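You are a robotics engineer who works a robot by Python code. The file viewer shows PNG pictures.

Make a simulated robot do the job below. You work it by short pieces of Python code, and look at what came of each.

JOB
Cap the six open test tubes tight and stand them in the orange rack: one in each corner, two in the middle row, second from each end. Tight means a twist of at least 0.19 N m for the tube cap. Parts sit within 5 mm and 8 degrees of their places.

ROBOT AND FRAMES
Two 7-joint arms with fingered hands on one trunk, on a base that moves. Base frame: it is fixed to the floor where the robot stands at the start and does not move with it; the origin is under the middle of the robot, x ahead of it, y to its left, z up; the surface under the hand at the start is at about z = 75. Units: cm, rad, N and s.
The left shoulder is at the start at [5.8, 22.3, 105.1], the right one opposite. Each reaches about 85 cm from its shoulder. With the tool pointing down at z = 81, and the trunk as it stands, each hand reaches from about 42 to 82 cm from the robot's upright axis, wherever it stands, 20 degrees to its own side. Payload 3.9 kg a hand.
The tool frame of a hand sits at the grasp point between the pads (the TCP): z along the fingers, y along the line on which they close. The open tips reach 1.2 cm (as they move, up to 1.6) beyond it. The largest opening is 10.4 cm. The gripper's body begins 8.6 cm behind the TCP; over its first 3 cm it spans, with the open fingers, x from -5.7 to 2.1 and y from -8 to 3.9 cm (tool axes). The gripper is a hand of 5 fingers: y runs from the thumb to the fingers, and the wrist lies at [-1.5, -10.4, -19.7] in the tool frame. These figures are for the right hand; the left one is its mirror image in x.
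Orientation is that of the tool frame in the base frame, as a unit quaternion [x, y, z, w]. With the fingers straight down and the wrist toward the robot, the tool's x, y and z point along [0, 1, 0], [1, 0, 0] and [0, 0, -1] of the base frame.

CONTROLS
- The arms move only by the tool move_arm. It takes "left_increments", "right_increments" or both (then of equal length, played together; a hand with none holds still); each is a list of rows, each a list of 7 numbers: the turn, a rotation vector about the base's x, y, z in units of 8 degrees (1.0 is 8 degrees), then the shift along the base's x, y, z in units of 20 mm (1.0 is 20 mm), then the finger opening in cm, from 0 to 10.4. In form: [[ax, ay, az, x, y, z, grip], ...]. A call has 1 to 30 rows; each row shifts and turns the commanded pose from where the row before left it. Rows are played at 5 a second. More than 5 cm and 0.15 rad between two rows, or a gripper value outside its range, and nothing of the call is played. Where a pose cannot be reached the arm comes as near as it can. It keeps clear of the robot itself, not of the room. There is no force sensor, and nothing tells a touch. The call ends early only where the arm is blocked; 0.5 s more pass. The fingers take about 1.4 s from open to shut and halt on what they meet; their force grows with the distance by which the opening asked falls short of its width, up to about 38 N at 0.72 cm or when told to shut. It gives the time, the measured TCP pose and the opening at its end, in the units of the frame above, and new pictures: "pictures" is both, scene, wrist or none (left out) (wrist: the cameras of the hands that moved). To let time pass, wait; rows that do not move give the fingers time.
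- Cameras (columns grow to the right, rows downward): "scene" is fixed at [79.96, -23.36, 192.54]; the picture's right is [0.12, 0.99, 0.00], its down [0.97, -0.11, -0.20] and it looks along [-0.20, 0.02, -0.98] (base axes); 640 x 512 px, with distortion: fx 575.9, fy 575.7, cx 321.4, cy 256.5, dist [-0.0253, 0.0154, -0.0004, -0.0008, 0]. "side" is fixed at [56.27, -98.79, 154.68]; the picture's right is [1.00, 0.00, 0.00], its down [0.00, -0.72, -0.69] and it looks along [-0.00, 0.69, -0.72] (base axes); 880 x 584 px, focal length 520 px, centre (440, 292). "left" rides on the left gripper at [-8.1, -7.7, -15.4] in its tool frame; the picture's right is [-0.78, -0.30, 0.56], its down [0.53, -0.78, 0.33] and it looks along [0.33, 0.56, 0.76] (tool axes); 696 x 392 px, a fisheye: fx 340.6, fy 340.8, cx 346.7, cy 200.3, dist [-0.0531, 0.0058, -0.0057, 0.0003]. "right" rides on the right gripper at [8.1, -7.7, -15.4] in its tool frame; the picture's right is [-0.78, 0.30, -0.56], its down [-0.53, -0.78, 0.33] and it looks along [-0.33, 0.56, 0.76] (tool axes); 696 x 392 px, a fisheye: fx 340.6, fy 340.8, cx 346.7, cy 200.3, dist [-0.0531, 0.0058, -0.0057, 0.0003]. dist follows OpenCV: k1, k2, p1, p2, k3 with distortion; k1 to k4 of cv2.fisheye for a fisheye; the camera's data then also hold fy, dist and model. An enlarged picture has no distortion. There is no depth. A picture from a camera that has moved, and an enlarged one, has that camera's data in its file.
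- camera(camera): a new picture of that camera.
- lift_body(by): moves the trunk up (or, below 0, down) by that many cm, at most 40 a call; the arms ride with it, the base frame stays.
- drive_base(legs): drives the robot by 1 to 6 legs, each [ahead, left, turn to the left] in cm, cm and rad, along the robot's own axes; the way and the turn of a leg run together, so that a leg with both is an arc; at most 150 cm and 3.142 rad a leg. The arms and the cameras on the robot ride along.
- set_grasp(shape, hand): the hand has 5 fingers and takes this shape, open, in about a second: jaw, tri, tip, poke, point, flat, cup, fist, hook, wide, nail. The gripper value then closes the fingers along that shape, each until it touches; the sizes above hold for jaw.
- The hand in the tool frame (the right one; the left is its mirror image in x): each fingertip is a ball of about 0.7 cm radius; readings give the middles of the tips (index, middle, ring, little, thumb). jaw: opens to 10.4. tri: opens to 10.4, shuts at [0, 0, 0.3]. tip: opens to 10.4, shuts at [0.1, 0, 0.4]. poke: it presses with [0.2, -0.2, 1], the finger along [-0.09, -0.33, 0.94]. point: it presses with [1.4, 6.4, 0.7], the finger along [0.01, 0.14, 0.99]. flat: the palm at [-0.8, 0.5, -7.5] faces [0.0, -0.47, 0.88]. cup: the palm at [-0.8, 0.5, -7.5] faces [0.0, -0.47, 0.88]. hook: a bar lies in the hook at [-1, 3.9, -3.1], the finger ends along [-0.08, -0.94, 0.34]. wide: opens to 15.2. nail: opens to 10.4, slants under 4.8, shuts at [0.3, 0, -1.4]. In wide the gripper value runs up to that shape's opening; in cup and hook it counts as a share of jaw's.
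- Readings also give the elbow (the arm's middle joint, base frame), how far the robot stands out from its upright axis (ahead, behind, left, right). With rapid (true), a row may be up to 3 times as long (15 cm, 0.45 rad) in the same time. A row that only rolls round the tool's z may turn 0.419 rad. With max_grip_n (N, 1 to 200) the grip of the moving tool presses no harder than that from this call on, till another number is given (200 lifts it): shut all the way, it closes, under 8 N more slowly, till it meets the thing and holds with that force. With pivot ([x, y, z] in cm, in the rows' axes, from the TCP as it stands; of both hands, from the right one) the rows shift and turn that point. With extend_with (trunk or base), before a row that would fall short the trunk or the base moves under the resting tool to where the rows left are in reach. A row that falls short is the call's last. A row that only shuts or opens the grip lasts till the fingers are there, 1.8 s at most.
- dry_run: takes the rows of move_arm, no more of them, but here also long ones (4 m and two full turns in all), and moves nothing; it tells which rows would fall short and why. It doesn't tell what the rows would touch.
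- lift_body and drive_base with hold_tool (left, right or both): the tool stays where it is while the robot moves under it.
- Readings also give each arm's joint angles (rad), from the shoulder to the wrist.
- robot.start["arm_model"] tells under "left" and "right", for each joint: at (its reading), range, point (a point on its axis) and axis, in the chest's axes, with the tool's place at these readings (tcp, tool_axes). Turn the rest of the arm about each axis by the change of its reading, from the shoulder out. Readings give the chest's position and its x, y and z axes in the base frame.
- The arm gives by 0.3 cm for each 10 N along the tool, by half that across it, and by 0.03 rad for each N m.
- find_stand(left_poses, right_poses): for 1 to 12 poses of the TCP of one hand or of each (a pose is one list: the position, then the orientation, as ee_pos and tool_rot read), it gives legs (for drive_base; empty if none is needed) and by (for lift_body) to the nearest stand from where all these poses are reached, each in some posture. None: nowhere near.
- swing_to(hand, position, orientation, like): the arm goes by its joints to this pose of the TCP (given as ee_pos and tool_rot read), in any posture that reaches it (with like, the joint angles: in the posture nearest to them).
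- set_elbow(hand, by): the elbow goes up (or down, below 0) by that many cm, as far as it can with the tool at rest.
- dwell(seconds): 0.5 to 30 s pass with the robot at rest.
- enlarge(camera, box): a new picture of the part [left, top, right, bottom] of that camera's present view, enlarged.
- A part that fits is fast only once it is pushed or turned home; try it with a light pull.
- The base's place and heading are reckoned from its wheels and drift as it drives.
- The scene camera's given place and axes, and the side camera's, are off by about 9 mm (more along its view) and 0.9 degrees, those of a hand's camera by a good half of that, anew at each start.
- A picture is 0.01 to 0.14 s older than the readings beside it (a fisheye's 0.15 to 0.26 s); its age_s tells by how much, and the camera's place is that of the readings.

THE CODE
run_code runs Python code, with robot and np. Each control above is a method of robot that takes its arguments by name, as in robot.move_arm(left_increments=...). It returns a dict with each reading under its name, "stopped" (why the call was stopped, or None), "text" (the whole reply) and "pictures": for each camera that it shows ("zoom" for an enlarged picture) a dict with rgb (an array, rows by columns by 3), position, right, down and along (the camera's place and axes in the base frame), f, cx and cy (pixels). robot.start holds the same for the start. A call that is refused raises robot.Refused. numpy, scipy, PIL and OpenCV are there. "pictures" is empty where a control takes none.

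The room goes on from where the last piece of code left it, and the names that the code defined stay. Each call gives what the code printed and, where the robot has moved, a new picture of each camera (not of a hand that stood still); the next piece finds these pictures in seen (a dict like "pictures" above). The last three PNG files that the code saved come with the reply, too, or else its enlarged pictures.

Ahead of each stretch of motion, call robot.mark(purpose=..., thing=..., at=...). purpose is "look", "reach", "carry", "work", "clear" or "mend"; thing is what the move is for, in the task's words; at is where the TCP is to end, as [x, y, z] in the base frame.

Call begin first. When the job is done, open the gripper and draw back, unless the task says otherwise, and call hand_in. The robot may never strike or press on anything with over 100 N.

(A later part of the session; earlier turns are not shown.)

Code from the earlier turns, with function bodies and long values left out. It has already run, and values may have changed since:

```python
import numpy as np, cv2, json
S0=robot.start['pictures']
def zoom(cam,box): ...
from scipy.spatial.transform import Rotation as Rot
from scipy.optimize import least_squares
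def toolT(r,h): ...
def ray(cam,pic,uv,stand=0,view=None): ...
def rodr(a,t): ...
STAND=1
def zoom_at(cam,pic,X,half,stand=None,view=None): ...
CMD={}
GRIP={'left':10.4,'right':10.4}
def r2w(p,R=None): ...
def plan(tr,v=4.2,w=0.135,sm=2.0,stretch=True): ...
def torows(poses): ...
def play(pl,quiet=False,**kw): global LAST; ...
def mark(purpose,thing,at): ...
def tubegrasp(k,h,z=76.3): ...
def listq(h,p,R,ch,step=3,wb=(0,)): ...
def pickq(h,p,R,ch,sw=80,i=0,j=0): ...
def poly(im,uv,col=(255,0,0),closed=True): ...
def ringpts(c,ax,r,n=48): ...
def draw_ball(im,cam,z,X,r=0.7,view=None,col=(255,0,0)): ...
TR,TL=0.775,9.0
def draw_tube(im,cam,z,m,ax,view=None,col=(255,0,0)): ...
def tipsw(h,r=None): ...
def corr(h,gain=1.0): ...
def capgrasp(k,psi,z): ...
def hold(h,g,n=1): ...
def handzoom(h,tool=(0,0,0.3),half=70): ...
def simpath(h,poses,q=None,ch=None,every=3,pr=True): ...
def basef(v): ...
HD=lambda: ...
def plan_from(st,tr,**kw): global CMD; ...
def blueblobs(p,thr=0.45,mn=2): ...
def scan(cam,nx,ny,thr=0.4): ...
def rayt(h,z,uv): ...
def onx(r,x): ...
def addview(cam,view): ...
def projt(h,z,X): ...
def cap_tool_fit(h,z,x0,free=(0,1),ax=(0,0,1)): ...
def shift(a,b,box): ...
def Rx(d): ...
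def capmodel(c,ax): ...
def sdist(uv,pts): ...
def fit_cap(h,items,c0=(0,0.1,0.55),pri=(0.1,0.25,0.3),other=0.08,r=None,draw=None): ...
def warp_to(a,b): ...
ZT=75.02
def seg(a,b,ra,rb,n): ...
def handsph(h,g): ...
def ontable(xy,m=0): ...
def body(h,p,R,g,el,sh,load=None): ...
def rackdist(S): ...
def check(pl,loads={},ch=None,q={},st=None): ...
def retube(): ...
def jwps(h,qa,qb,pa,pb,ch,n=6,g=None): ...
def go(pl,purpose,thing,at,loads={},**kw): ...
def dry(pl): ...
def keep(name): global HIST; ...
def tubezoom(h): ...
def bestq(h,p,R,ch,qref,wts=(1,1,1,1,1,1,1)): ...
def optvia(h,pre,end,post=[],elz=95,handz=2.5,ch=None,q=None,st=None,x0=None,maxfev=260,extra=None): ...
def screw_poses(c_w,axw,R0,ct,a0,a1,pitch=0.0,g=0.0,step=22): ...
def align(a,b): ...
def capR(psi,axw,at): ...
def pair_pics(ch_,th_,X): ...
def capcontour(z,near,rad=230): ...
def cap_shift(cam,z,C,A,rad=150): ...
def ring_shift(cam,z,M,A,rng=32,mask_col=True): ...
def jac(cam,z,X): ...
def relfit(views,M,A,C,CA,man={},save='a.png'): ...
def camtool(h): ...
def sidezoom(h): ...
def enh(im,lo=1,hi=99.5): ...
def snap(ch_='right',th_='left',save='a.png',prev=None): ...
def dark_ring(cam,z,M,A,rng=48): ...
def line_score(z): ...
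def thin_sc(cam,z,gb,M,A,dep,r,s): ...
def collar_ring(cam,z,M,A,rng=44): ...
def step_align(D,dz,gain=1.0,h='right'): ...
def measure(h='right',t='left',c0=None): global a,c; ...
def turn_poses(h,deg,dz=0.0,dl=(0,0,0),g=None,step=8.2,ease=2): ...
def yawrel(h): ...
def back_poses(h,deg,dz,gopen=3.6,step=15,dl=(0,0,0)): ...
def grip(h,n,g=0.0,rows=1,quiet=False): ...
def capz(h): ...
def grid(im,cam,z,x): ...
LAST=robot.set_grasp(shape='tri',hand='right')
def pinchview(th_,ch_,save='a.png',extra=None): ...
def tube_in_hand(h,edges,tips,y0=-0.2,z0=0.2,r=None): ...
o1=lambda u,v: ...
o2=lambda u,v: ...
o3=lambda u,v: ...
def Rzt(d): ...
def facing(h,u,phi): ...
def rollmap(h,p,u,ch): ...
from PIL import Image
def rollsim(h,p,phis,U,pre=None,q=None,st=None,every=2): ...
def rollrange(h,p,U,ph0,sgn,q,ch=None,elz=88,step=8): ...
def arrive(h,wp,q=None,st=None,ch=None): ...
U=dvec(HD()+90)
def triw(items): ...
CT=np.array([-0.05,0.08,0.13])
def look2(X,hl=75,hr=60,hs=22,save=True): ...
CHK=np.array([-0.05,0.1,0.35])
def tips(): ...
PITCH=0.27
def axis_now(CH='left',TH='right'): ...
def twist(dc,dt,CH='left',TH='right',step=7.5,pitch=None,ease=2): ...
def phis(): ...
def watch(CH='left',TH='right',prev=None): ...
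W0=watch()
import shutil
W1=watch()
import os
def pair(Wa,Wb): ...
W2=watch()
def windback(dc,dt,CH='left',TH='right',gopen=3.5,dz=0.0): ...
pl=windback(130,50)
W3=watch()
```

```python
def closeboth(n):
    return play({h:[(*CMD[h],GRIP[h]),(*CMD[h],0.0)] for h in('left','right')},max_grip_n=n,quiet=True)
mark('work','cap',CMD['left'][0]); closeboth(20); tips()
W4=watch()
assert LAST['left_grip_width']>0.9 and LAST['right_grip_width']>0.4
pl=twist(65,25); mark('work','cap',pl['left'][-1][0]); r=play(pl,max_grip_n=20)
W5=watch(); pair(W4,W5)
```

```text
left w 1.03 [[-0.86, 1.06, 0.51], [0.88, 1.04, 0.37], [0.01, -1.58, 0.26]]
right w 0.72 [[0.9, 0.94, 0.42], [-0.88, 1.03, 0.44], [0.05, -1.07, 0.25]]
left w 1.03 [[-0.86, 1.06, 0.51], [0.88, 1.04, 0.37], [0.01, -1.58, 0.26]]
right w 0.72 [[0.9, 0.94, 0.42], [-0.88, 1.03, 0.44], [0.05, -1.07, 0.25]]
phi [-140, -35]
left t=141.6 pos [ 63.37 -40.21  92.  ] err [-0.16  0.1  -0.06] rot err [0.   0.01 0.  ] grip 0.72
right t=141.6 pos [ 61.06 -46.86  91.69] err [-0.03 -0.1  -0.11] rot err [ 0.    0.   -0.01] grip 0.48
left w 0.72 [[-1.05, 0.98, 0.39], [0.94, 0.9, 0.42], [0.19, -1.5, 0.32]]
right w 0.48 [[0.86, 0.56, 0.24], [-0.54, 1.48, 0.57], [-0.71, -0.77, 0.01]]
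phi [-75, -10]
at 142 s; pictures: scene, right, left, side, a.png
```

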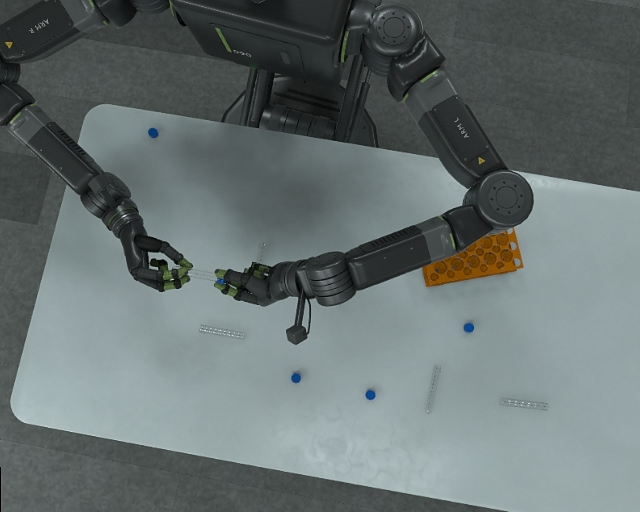

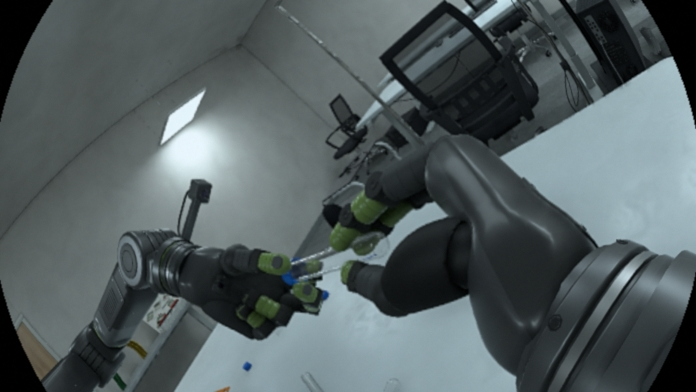

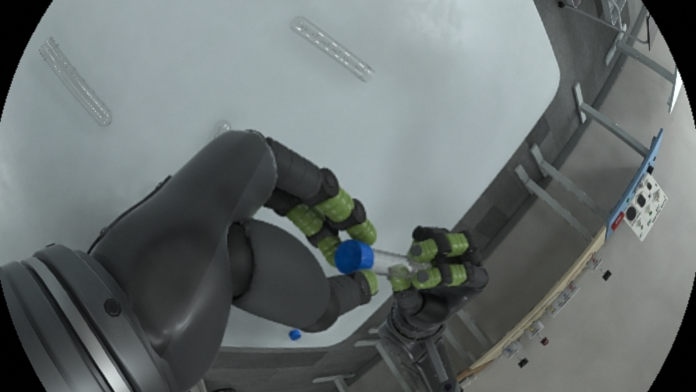

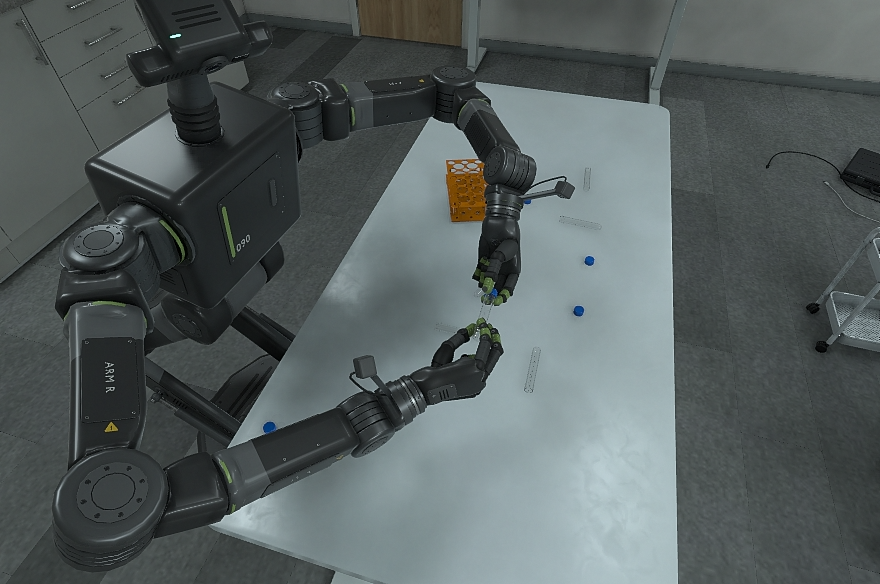

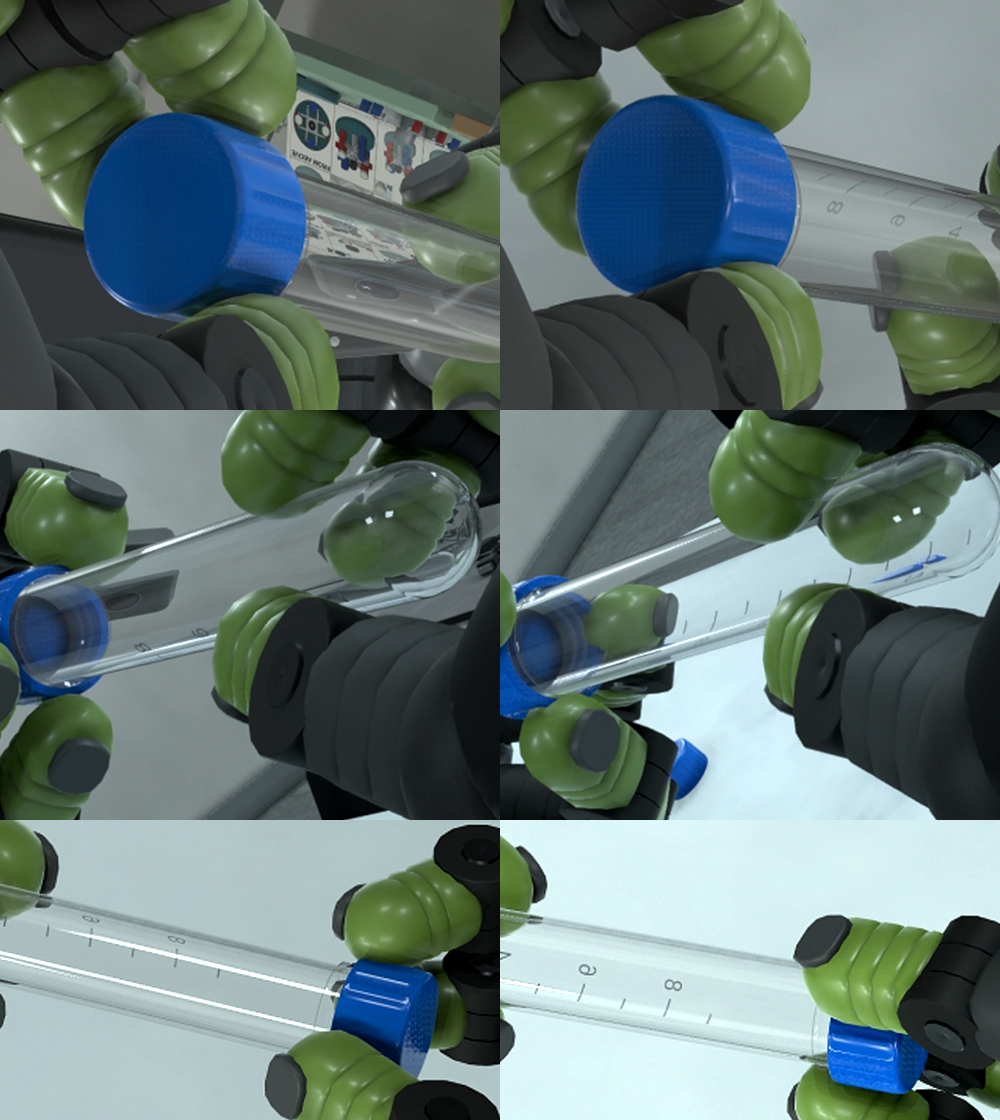

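```python
mark('work','cap',CMD['right'][0]); r=grip('right',10,rows=5)
W6=watch(); pair(W5,W6)
```

```text
right t=143.1 pos [ 61.05 -46.89  91.66] err [-0.04 -0.13 -0.14] rot err [ 0.  0. -0.] grip 0.40
left w 0.83 [[-0.97, 0.94, 0.36], [0.88, 0.86, 0.25], [0.38, -1.67, 0.26]]
right w 0.40 [[0.86, 0.76, 0.22], [-0.89, 0.42, 0.19], [0.16, -0.05, -0.01]]
phi [-75, -10]
at 143 s; pictures: scene, side, a.png
```

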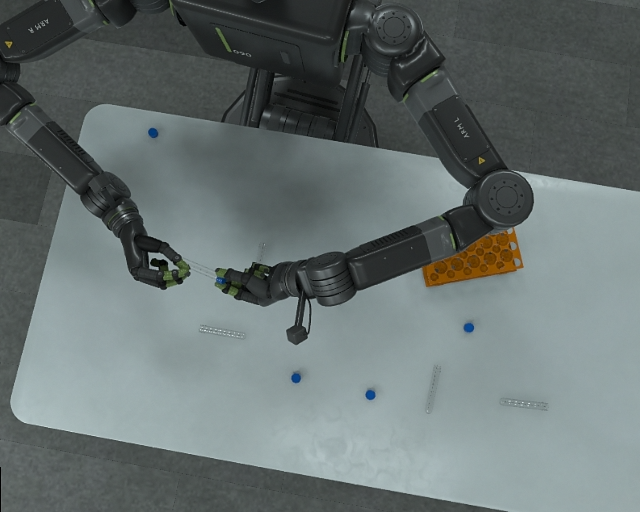

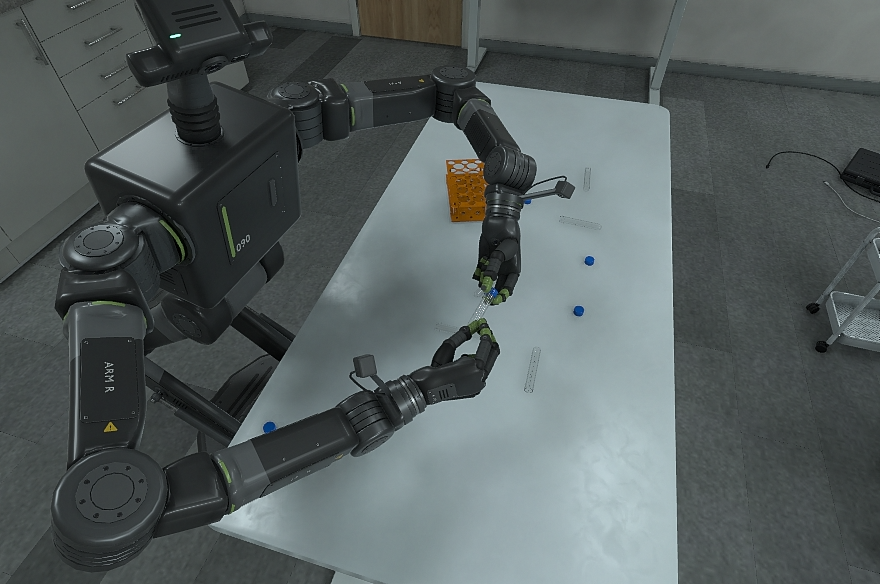

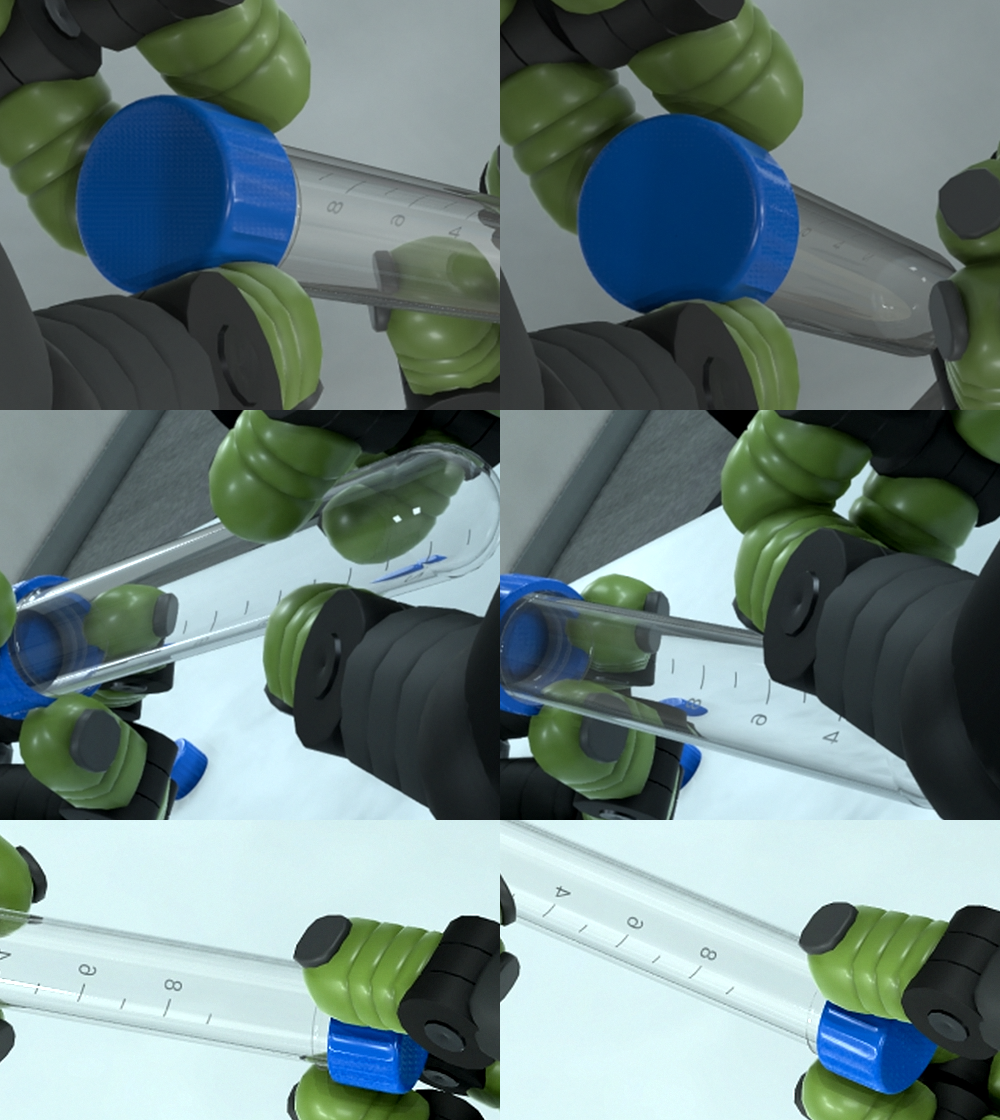

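```python
p_,R_=r2w(*toolT(LAST,'left')); Z=look2(p_+R_@[0,0,4.5],85,85,22)
print(LAST['text'][:1500])
```

```text
time: 143.1
left_ee_pos: [63.38, -40.17, 92.02]
left_tool_rot: [0.234, 0.688, -0.685, -0.052]
left_grip_width: 0.83
left_shape: tri
left_fingertips: [[-0.97, 0.94, 0.36], [0.88, 0.86, 0.25], [2.5, -0.37, -6.61], [3.71, -0.58, -7.08], [0.38, -1.67, 0.26]]
left_joint angles: [1.611, 0.894, -1.475, 1.82, 1.993, -0.813, 2.15]
left_elbow: [57.63, 7.7, 102.48]
right_ee_pos: [61.05, -46.89, 91.66]
right_tool_rot: [0.552, 0.449, 0.612, -0.344]
right_grip_width: 0.4
right_shape: tri
right_fingertips: [[0.86, 0.76, 0.22], [-0.89, 0.42, 0.19], [-2.49, -0.37, -6.48], [-3.66, -0.55, -7.01], [0.16, -0.05, -0.01]]
right_joint angles: [1.578, 0.878, -1.908, 1.902, 1.597, 0.508, 1.157]
right_elbow: [21.63, -77.92, 101.02]
right joints allow a turn about the tool's z of: [3.142, -5.411]
trunk travel left (down, up): [-17.5, 21.6]
robot x, y, heading: [14.01, -24.14, -0.391]
stands out: [56.9, 42.3, 53.5, 53.7]
chest position: [15.95, -25.26, 105.72]
chest axes: [[0.9098, -0.3797, -0.1675], [0.3851, 0.9229, 0.0], [0.1546, -0.0645, 0.9859]]
at 143 s; pictures: a.png, b.png
```

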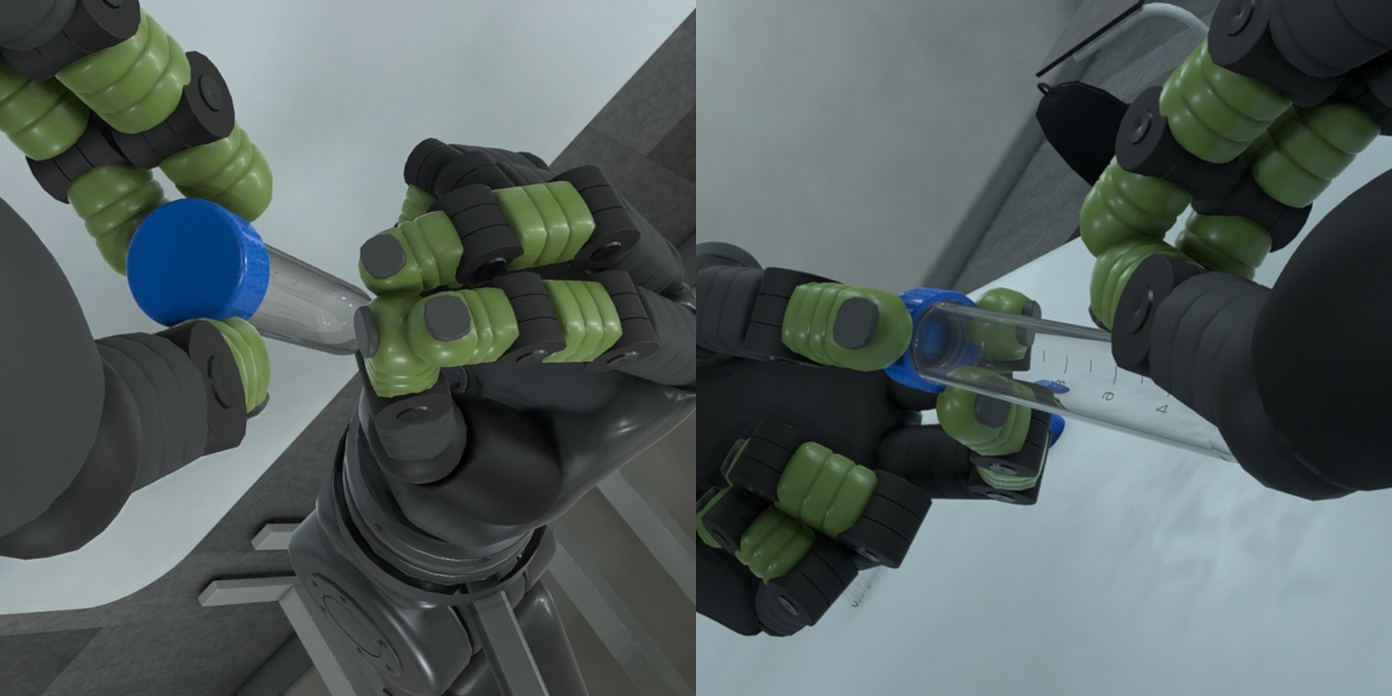

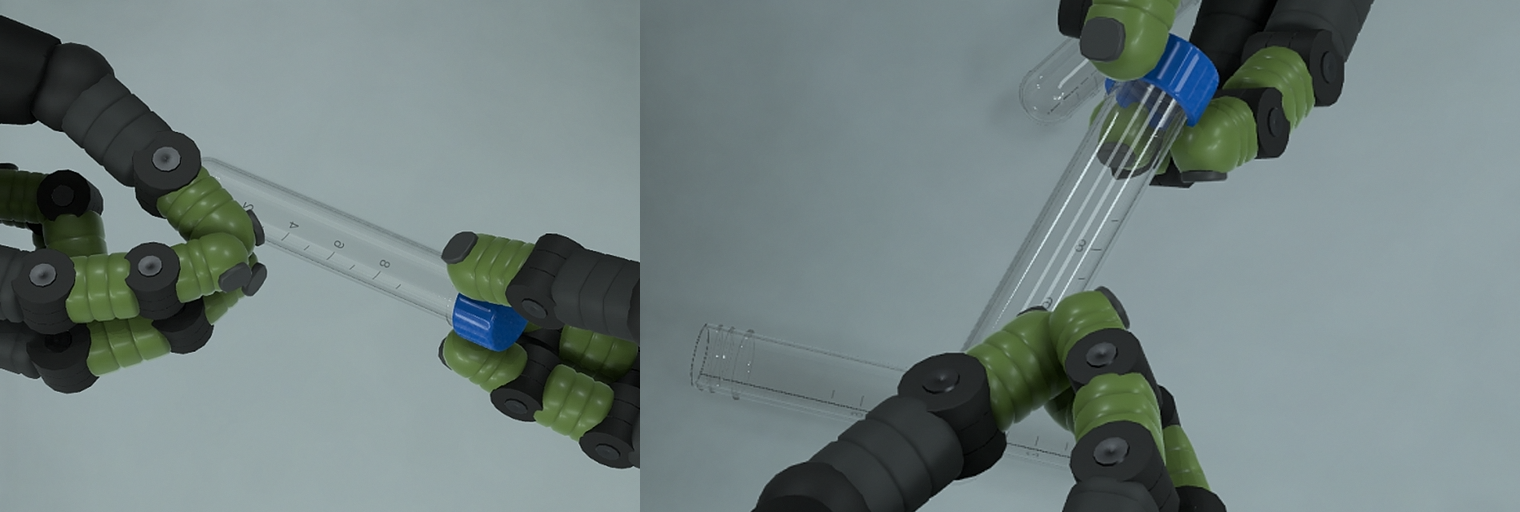

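```python
a=np.hstack([W5['t']['rgb'],W6['t']['rgb']]); b=np.hstack([enh(W5['c']['rgb']),enh(W6['c']['rgb'])])
Image.fromarray(np.vstack([a,b])).save('a.png')
for box in ([60,10,300,230],[300,420,370,500],[0,0,200,150]):
    try: print(box,shift(W5['t']['rgb'],W6['t']['rgb'],box))
    except Exception as e: print(e); 
```

```text
only integers, slices (`:`), ellipsis (`...`), numpy.newaxis (`None`) and integer or boolean arrays are valid indices
only integers, slices (`:`), ellipsis (`...`), numpy.newaxis (`None`) and integer or boolean arrays are valid indices
only integers, slices (`:`), ellipsis (`...`), numpy.newaxis (`None`) and integer or boolean arrays are valid indices
at 143 s; pictures: a.png
```

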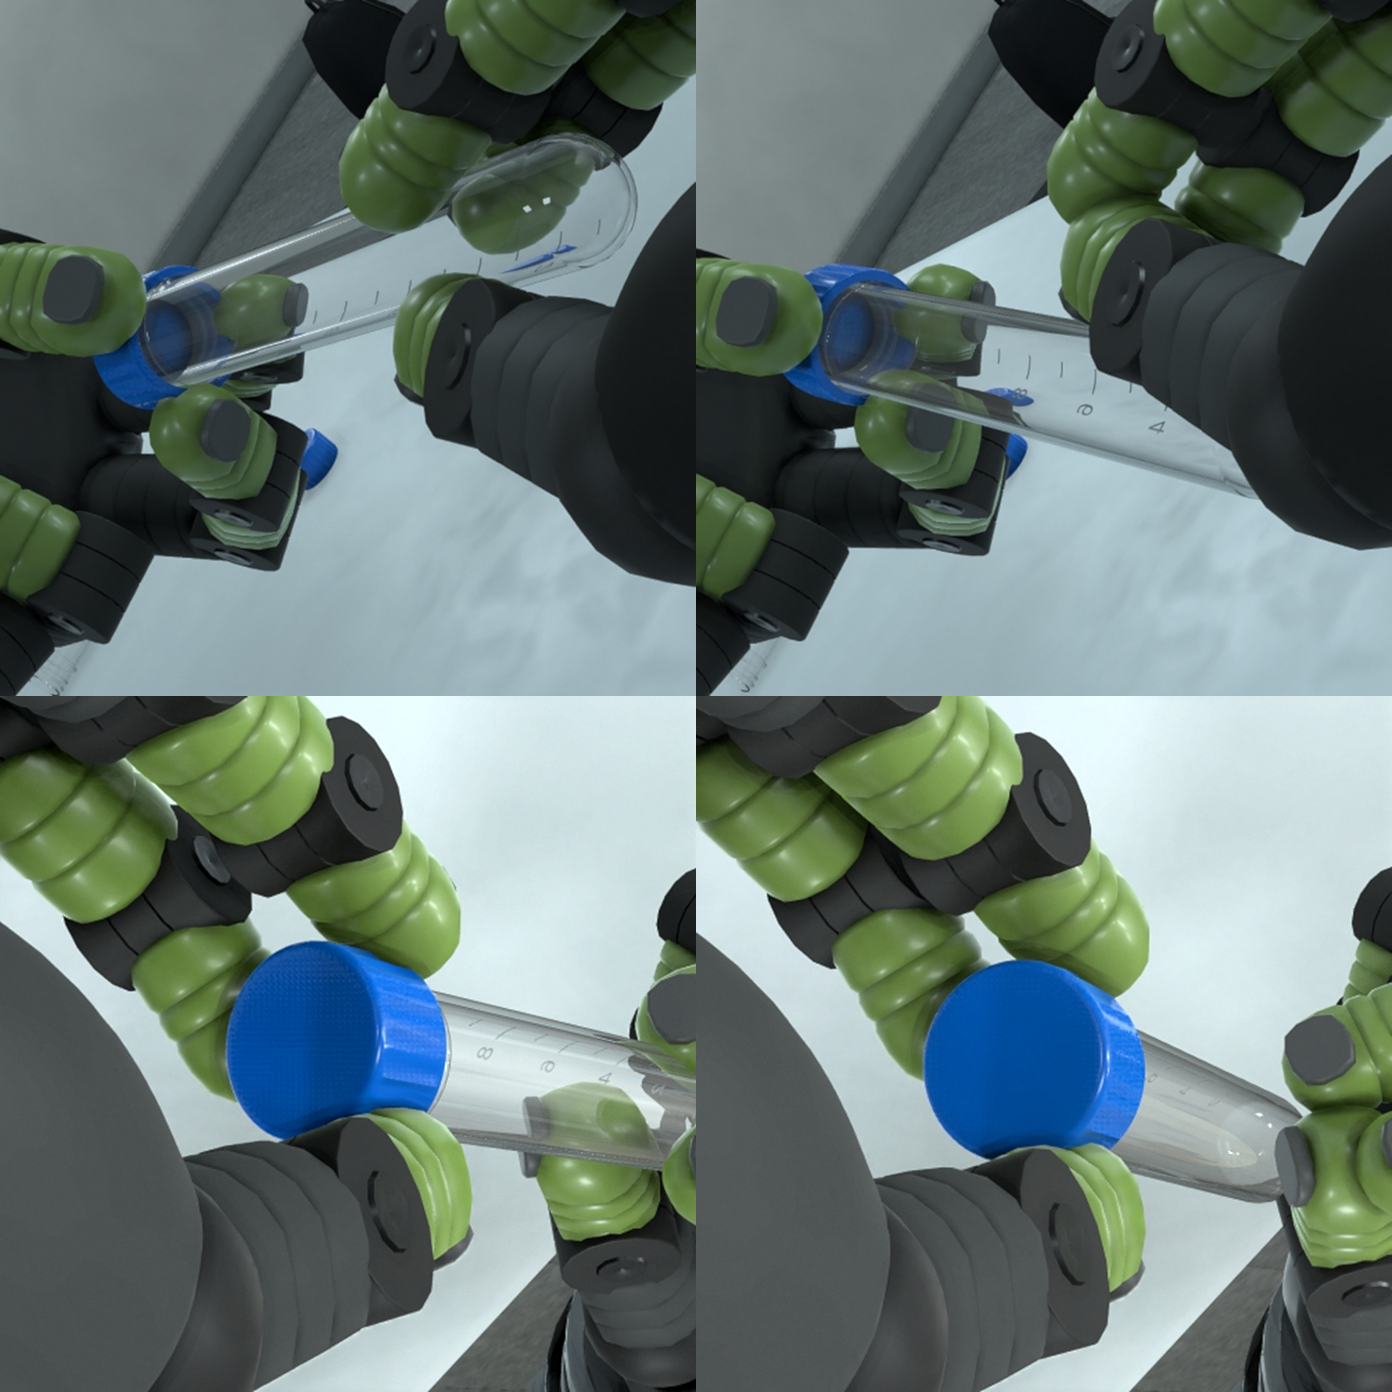

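```python
def gray(z): return cv2.GaussianBlur(cv2.cvtColor(z['rgb'],cv2.COLOR_RGB2GRAY).astype(np.float32),(0,0),1.5)
def rotfit(h,za,zb,boxes,pr=True):
    """rotation of hand h (tool axes) from picture za to zb, from background boxes"""
    pc,Rc=camtool(h); A=gray(za); Bi=gray(zb); from scipy.ndimage import map_coordinates
    S=[]
    for x0,y0,x1,y1 in boxes:
        u,v=np.meshgrid(np.arange(x0,x1,2),np.arange(y0,y1,2)); u=u.ravel();v=v.ravel()
        d=np.c_[(u+.5-za['cx'])/za['f'],(v+.5-za['cy'])/za['f'],np.ones(len(u))]@Rc.T; S.append((d,A[v,u]))
    def f(x):
        o=[]; Q=Rot.from_rotvec(x/1000).as_matrix()
        for d,a in S:
            e=(d@Q)@Rc; b=map_coordinates(Bi,[e[:,1]/e[:,2]*zb['f']+zb['cy']-.5,e[:,0]/e[:,2]*zb['f']+zb['cx']-.5],order=1,mode='nearest')
            M=np.c_[b,np.ones(len(b))]; o.append(M@np.linalg.lstsq(M,a,rcond=None)[0]-a)
        return np.concatenate(o)
    best=min((least_squares(f,np.array(x0,float),diff_step=None,x_scale=1.0,jac='3-point',loss='soft_l1',f_scale=3) for x0 in([0.1,0.1,0.1],[0.1,0.1,5],[0.1,0.1,-5])),key=lambda s:s.cost)
    sd=np.sqrt(np.diag(np.linalg.pinv(best.jac.T@best.jac)))*np.sqrt(np.mean(best.fun**2))*3
    if pr: print(h,'rotation mrad (tool x,y,z)',best.x,'+-',sd,'rms %.2f'%np.sqrt(np.mean(best.fun**2)))
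    return best.x
rotfit('right',W5['t'],W6['t'],[(200,5,360,110),(150,120,320,220),(350,480,600,680),(30,660,120,692),(130,600,340,690)])
rotfit('left',W5['c'],W6['c'],[(440,590,530,690),(470,20,640,250)])
print(shift(W5['t'],W6['t'],[280,3,350,90]),shift(W5['t'],W6['t'],[40,650,100,690]),shift(W5['t'],W6['t'],[450,580,620,670]))
```

```text
right rotation mrad (tool x,y,z) [-5.37  1.94 18.09] +- [0.27 0.24 0.58] rms 8.60
left rotation mrad (tool x,y,z) [-1.18  0.95  1.69] +- [0.03 0.03 0.05] rms 0.49
(array([-9., -3.]), 0.952) (array([-2.9, -0. ], dtype=float32), 0.955) (array([-4.3, -5.8], dtype=float32), 0.972)
at 143 s; pictures: none, as the robot has not moved
```

```python
def posefit(h,za,zb,boxes,rd=None):
    p,R=r2w(*toolT(rd or LAST,h)); pc,Rc=camtool(h); J=[];b=[]
    for bx,dist in boxes:
        s,q=shift(za,zb,bx); uv=np.array([(bx[0]+bx[2])/2,(bx[1]+bx[3])/2]); o,d=rayt(h,za,uv)
        if dist is None: dist=(ZT-(p+R@o)[2])/(R@d)[2]
        X=o+d*dist; rows=[]
        for i in range(6):
            e=np.zeros(3); e[i%3]=1e-3
            X2=X-np.cross(e,X) if i<3 else X-e*10
            rows.append(projt(h,za,X2)[0]-projt(h,za,X)[0])
        print(bx,'dist %.0f'%dist,'shift',s,q); J.append(np.array(rows).T); b.append(s)
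    J=np.vstack(J); b=np.concatenate(b); A_=np.vstack([J/0.4,np.diag([1/5]*3+[1/8]*3)]); x=np.linalg.lstsq(A_,np.r_[b/0.4,np.zeros(6)],rcond=None)[0]
    print(h,'rot mrad',x[:3],'shift 0.1mm',x[3:],'sd',np.sqrt(np.diag(np.linalg.inv(A_.T@A_))),'resid',(J@x-b).round(1)); return x
posefit('right',W5['t'],W6['t'],[([280,26,350,90],300),([40,640,100,670],None),([450,580,620,670],None),([310,425,345,470],None),([350,520,450,660],None)])
print(shift(W5['c'],W6['c'],[450,600,520,665]))
```

```text
[280, 26, 350, 90] dist 300 shift [-10.6  -7.4] 0.997
[40, 640, 100, 670] dist 73 shift [-0.4 -3.4] 0.98
[450, 580, 620, 670] dist 47 shift [-4.3 -5.8] 0.972
[310, 425, 345, 470] dist 64 shift [-8.1 -1.9] 0.818
[350, 520, 450, 660] dist 53 shift [-4.9 -5.6] 0.97
right rot mrad [-2.67 -0.95 14.46] shift 0.1mm [ 10.4    0.51 -32.64] sd [0.34 0.6  0.91 3.57 2.   4.39] resid [-0.  -0.1 -1.7  1.2 -0.9 -0.2  2.4 -1.9  0.5  0.8]
(array([-1.2,  6.8], dtype=float32), 0.998)
at 143 s; pictures: none, as the robot has not moved
```

```python
rotfit('right',W5['t'],W6['t'],[(200,20,345,95),(170,120,320,180)])
rotfit('right',W5['t'],W6['t'],[(200,20,345,95),(170,120,320,180),(350,480,520,680),(40,660,120,692),(200,600,340,690)])
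rotfit('left',W5['c'],W6['c'],[(440,610,525,690),(480,20,640,250)])
print('side',shift(W5['side'],W6['side'],[330,40,420,110]) , W5['scene']['cx'],W6['scene']['cx'])
print(np.array(LAST['right_tool_rot']), Rot.from_matrix(CMD['right'][1]).as_quat())
for h in('left','right'):
    p,R=toolT(LAST,h); print(h,'err in tool mrad',1000*Rot.from_matrix(CMD[h][1].T@R).as_rotvec())
```

```text
right rotation mrad (tool x,y,z) [-0.76 -5.02  6.4 ] +- [0.05 0.08 0.15] rms 0.53
right rotation mrad (tool x,y,z) [-4.29 -2.59  9.53] +- [0.29 0.32 0.57] rms 3.80
left rotation mrad (tool x,y,z) [-1.02  1.05  2.  ] +- [0.03 0.03 0.06] rms 0.48
side (array([ 1.7, -3.5], dtype=float32), 0.877) 1608.4 1608.4
[ 0.55  0.45  0.61 -0.34] [ 0.55  0.45  0.61 -0.34]
left err in tool mrad [-0.98  1.67 -8.11]
right err in tool mrad [-3.43 -1.62  4.25]
at 143 s; pictures: none, as the robot has not moved
```

```python
def axisfit(items,X0,d0):
    N=[];O=[]
    for cam,z,a,b in items:
        o,d1=ray(cam,z,a,STAND); _,d2=ray(cam,z,b,STAND); n=np.cross(d1,d2); N.append(n/np.linalg.norm(n)); O.append(o)
    N=np.array(N);O=np.array(O); d=np.linalg.svd(N)[2][-1]; d*=np.sign(d@d0)
    X=np.linalg.lstsq(np.vstack([N,d]),np.r_[(N*O).sum(1),d@X0],rcond=None)[0]; print('axis',X,d,'resid',((X-O)*N).sum(1),N@d); return X,d
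p_,R_=r2w(*toolT(LAST,'left')); pr_,Rr_=r2w(*toolT(LAST,'right'))
X,d=axisfit([('left',Z['left'],(265,278),(330,322)),('right',Z['right'],(234,345),(414,385)),('scene',Z['scene'],(250,206),(440,281)),('side',Z['side'],(510,148),(405,324))],p_+R_@CT,-U)
print('in left',R_.T@(X-p_),R_.T@d,np.degrees(np.arccos((R_.T@d)[2])))
for s in(0,5,6,7,8,9): print(s,Rr_.T@(X+d*s-pr_))
```

```text
axis [ 63.62 -40.21  91.56] [-0.5  -0.85 -0.18] resid [ 0.29  0.07  0.21 -0.14] [-0.04 -0.01 -0.04  0.02]
in left [0.06 0.46 0.1 ] [0.16 0.09 0.98] 10.675134252014386
0 [ 0.04 -0.24  7.03]
5 [-0.8  -1.2   2.19]
6 [-0.97 -1.39  1.23]
7 [-1.13 -1.58  0.26]
8 [-1.3  -1.77 -0.71]
9 [-1.47 -1.96 -1.68]
at 143 s; pictures: none, as the robot has not moved
```

```python
def tubefit(items,balls,Cc,d0,sc=0.12,Lb=9.05,save='a.png'):
    """edges items [(cam,z,[uv..])], balls [(cam,z,uv)] ; Cc prior of cap centre; returns cap centre, dir to the bottom"""
    E=[(i,ray(cam,z,uv,STAND)) for i,(cam,z,pts) in enumerate(items) for uv in pts]; cams=[it[0] for it in items]
    Bl=[(cams.index(cam),ray(cam,z,uv,STAND)) for cam,z,uv in balls]
    def f(x):
        d=d0+x[3:6]; d=d/np.linalg.norm(d); C=Cc+x[:3]; o=list(x[:3]/sc)+[x[3:6]@d0*10]+list(x[6:]/0.1)
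        for i,(a,e) in E: n=np.cross(d,e); o.append((abs((a+x[6+3*i:9+3*i]-C)@n)/np.linalg.norm(n)-TR)/0.04)
        for i,(a,e) in Bl: o+=list(np.cross(C+d*Lb-a-x[6+3*i:9+3*i],e)/0.06)
        return np.array(o)
    s=least_squares(f,np.zeros(6+3*len(items))); d=d0+s.x[3:6]; d/=np.linalg.norm(d); C=Cc+s.x[:3]; print('cap',C,'dir',d,'cost %.1f'%s.cost,'shifts',s.x[6:])
    ims=[]
    for i,(cam,z,pts) in enumerate(items):
        im=z['rgb'].copy(); sh=s.x[6+3*i:9+3*i]; draw_tube(im,cam,z,C+d*(Lb-TL)-sh,-d)
        for uv in pts: cv2.circle(im,tuple(int(v) for v in uv),3,(255,255,0),1)
        ims.append(cv2.resize(im,None,fx=500/im.shape[0],fy=500/im.shape[0]))
    Image.fromarray(np.hstack(ims)).save(save); return C,d
C,d=tubefit([('left',Z['left'],[(300,262),(300,348)]),('right',Z['right'],[(254,306),(400,330),(290,398),(520,456)]),('scene',Z['scene'],[(230,165),(430,246),(280,250),(440,315)]),('side',Z['side'],[(450,170),(340,360),(520,205),(455,320)])],[],p_+R_@CT,d)
print('in left',R_.T@(C-p_),R_.T@d,np.degrees(np.arccos((R_.T@d)[2])))
for s in(0,5,6,7,8,9): print(s,Rr_.T@(C+d*s-pr_))
```

```text
cap [ 63.52 -40.23  91.99] dir [-0.48 -0.85 -0.24] cost 2.0 shifts [ 0.02 -0.   -0.04  0.   -0.    0.    0.03 -0.02  0.    0.   -0.    0.  ]
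in left [0.03 0.02 0.13] [0.15 0.15 0.98] 12.322448823035492
0 [ 0.47 -0.25  6.98]
5 [-0.65 -1.14  2.18]
6 [-0.87 -1.32  1.23]
7 [-1.09 -1.49  0.27]
8 [-1.32 -1.67 -0.69]
9 [-1.54 -1.85 -1.65]
at 143 s; pictures: none, as the robot has not moved
```

```python
CT=np.array([0.0,0.03,0.13]); pL,RL=CMD['left']; cC=pL+RL@CT; dT=RL@(R_.T@d)
Q=align(dT,-U) ; print(np.degrees(np.linalg.norm(Rot.from_matrix(Q).as_rotvec())), Q@dT)
RL2=Q@RL; pL2=cC-RL2@CT
RR=facing('right',U,-10); pR=CMD['right'][0]; pRb=cC-U*11.6-RR@CHK
pl=plan({'left':[(pL,RL,0,3.5),(pL2,RL2,0,4)],'right':[(pR-U*4.3+[0,0,0.4],None,0,3),(pRb,RR,3.6,4)]},sm=1.5,stretch=False)
check(pl,loads={'left':(CT,CT+R_.T@d*9)}); mark('mend','tube',pRb); r=play(pl,max_grip_n=10); tips()
p_,R_=r2w(*toolT(LAST,'left')); Z=look2(p_+R_@[0,0,5.5],85,85,22)
```

```text
15.390125477616388 [-0.38 -0.92  0.  ]
left: arm-table 17.5 hand-table 10.9 rack 12.7(row 9) joint margin 0.62(j4) maxdq 0.07 ikerr 0.000 end q [ 1.44  0.95 -1.42  1.89  2.06 -0.54  2.1 ] elbow [56. 10. 99.]
right: arm-table 9.2 hand-table 8.1 rack 45.4(row 0) joint margin 0.60(j3) maxdq 0.07 ikerr 0.000 end q [ 1.62  1.   -1.96  1.91  1.4   0.55  1.37] elbow [ 18. -79. 102.]
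left-right clearance [-0.7 -0.4 -0.   0.4  1.1  1.   1.   1.4  1.8  1.9]
left t=145.5 pos [ 63.44 -40.15  91.89] err [-0.07  0.15 -0.14] rot err [-0.    0.01  0.  ] grip 0.83
right t=145.5 pos [ 58.84 -51.71  91.92] err [ 0.01 -0.28 -0.14] rot err [-0.  0. -0.] grip 3.46
left w 0.83 [[-1.04, 1.05, 0.56], [0.92, 0.92, 0.43], [0.02, -1.6, 0.34]]
right w 3.46 [[0.78, 2.51, 0.47], [-0.87, 2.48, 0.35], [0.03, -2.66, 0.26]]
at 145 s; pictures: scene, right, left, side, a.png, b.png
```

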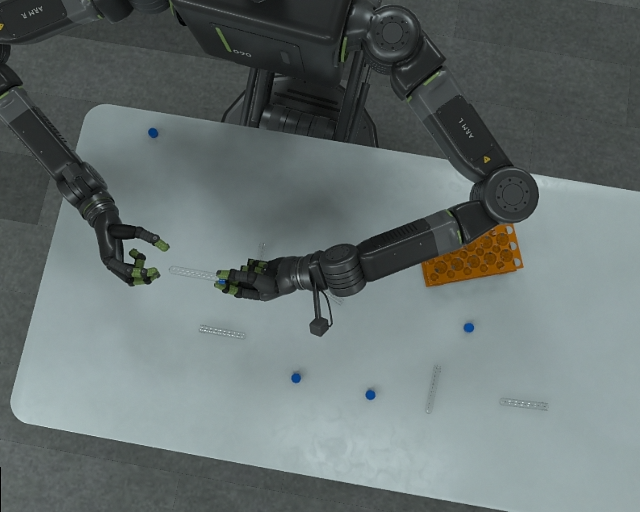

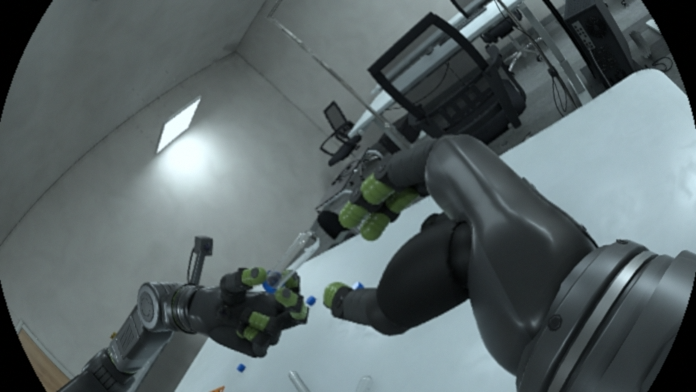

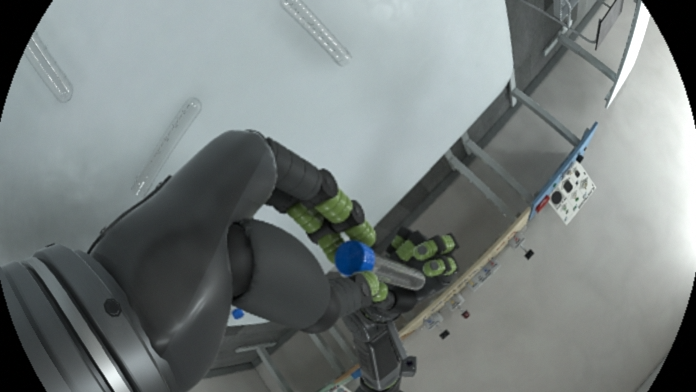

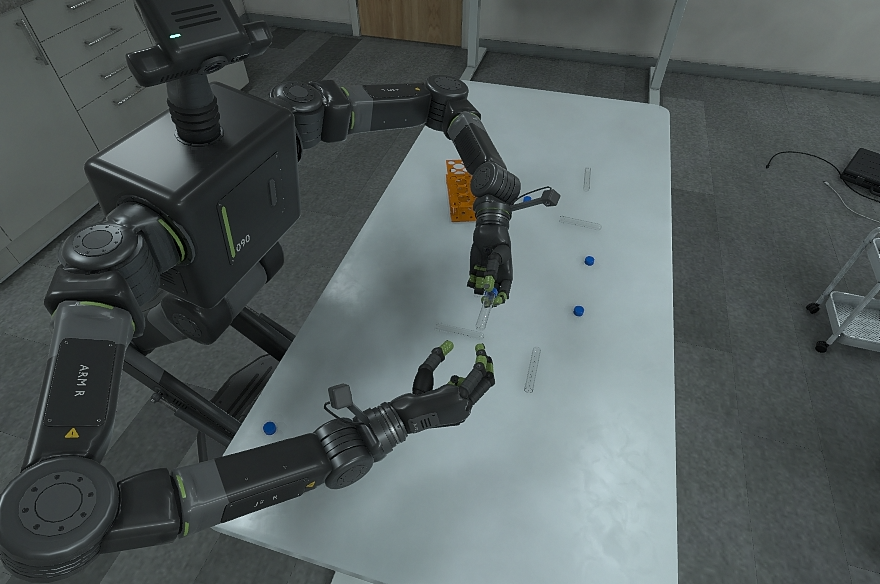

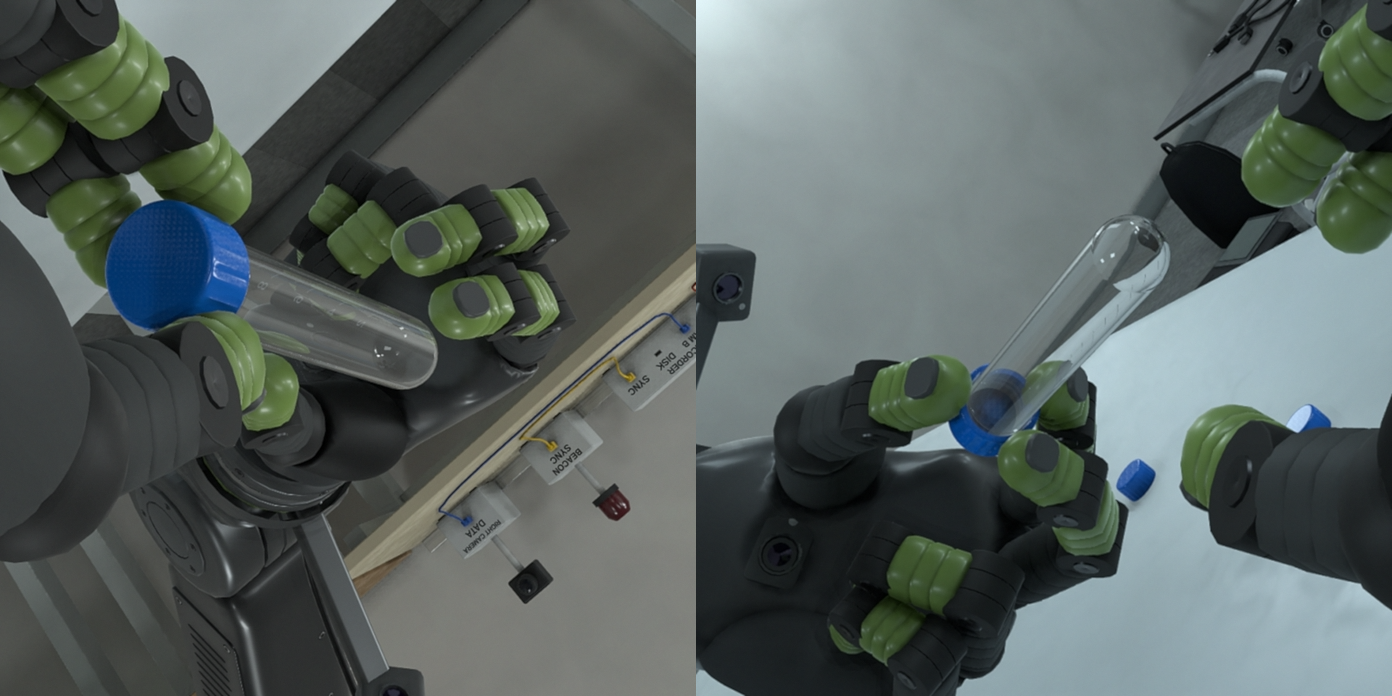

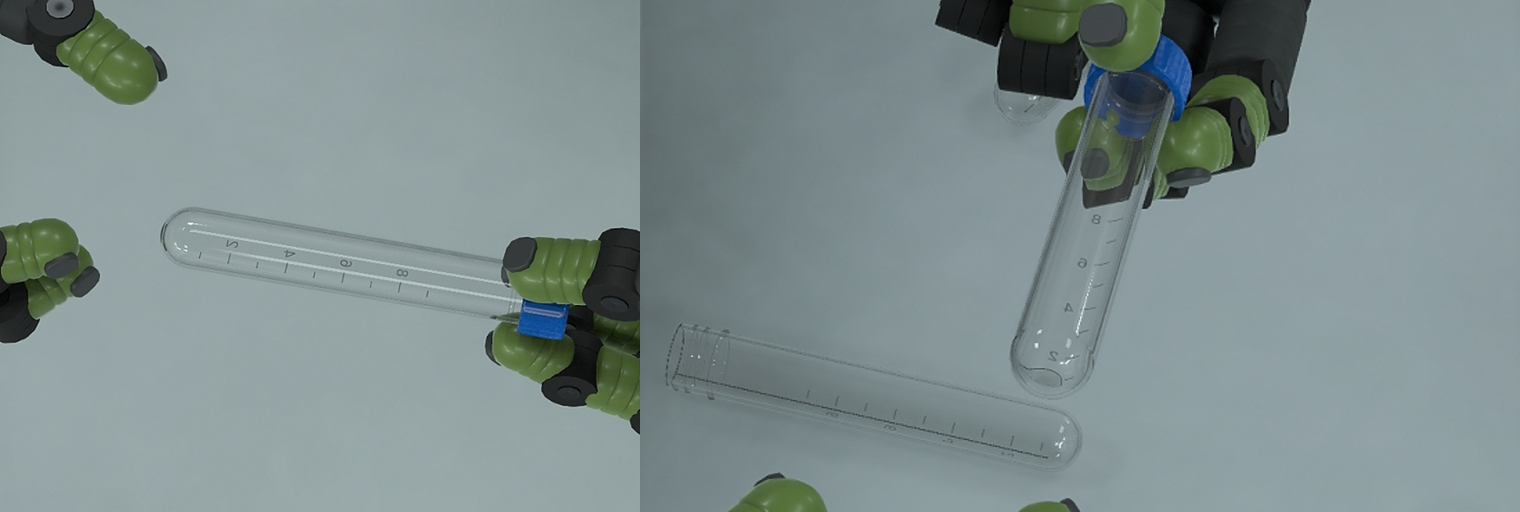

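```python
B=triw([('left',Z['left'],(404,354)),('right',Z['right'],(437,252)),('scene',Z['scene'],(190,237)),('side',Z['side'],(412,394))])
BT=R_.T@(B-p_); print('bottom in left tool',BT)
W7=watch(); pair(W5,W7)
```

```text
tri [ 61.38 -48.4   93.74] resid [0.24, 0.29, 0.08, 0.09]
bottom in left tool [-0.08 -0.19  8.8 ]
left w 0.83 [[-1.04, 1.05, 0.56], [0.92, 0.92, 0.43], [0.02, -1.6, 0.34]]
right w 3.46 [[0.78, 2.51, 0.47], [-0.87, 2.48, 0.35], [0.03, -2.66, 0.26]]
phi [-76, -10]
at 145 s; pictures: a.png
```

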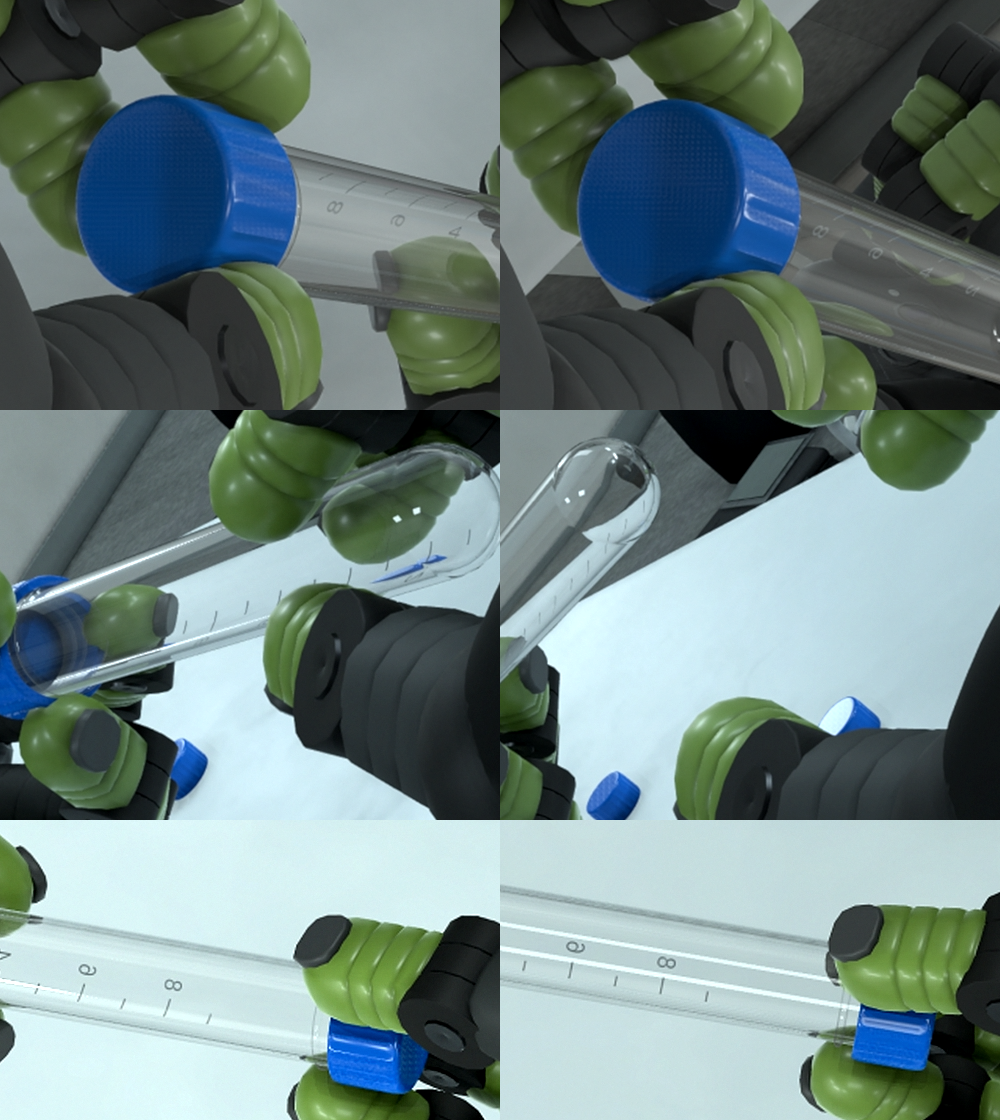

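```python
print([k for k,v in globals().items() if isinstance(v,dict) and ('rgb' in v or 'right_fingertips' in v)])
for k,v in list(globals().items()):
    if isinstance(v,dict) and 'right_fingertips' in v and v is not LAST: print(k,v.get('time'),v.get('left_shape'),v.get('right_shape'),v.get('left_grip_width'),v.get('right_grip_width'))
print({k:(v if not isinstance(v,(dict,str)) else type(v)) for k,v in robot.start.items()})
```

```text
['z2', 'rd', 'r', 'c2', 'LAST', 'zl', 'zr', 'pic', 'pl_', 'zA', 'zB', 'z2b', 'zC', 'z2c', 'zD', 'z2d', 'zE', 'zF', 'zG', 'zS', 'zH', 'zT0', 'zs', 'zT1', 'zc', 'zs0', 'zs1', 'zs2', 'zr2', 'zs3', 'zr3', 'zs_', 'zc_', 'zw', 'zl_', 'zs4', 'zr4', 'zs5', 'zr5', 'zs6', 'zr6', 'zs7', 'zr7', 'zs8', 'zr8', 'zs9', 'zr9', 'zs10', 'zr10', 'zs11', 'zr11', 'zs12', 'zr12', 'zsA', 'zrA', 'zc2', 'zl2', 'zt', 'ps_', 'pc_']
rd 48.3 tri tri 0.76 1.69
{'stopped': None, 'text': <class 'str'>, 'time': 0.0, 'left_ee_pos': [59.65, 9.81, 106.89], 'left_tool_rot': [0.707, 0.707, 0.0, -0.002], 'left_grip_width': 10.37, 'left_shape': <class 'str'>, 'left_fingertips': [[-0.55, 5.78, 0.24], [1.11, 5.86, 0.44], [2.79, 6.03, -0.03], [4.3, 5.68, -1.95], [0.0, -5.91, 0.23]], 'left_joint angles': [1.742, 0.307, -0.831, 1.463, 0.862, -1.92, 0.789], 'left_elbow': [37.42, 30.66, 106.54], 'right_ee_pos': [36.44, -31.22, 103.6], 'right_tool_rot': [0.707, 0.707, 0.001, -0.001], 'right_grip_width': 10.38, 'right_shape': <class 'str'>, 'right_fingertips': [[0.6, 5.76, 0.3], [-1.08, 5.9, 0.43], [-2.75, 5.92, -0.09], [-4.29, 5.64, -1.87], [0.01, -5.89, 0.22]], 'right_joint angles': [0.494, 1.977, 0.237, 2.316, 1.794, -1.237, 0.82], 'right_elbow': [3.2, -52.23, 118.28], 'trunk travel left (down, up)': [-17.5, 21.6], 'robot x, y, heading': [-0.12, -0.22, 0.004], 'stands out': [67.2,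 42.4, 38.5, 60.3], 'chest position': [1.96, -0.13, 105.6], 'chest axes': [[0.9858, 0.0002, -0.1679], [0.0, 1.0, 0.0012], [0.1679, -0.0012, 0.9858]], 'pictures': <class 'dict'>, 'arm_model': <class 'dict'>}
at 145 s; pictures: none, as the robot has not moved
```

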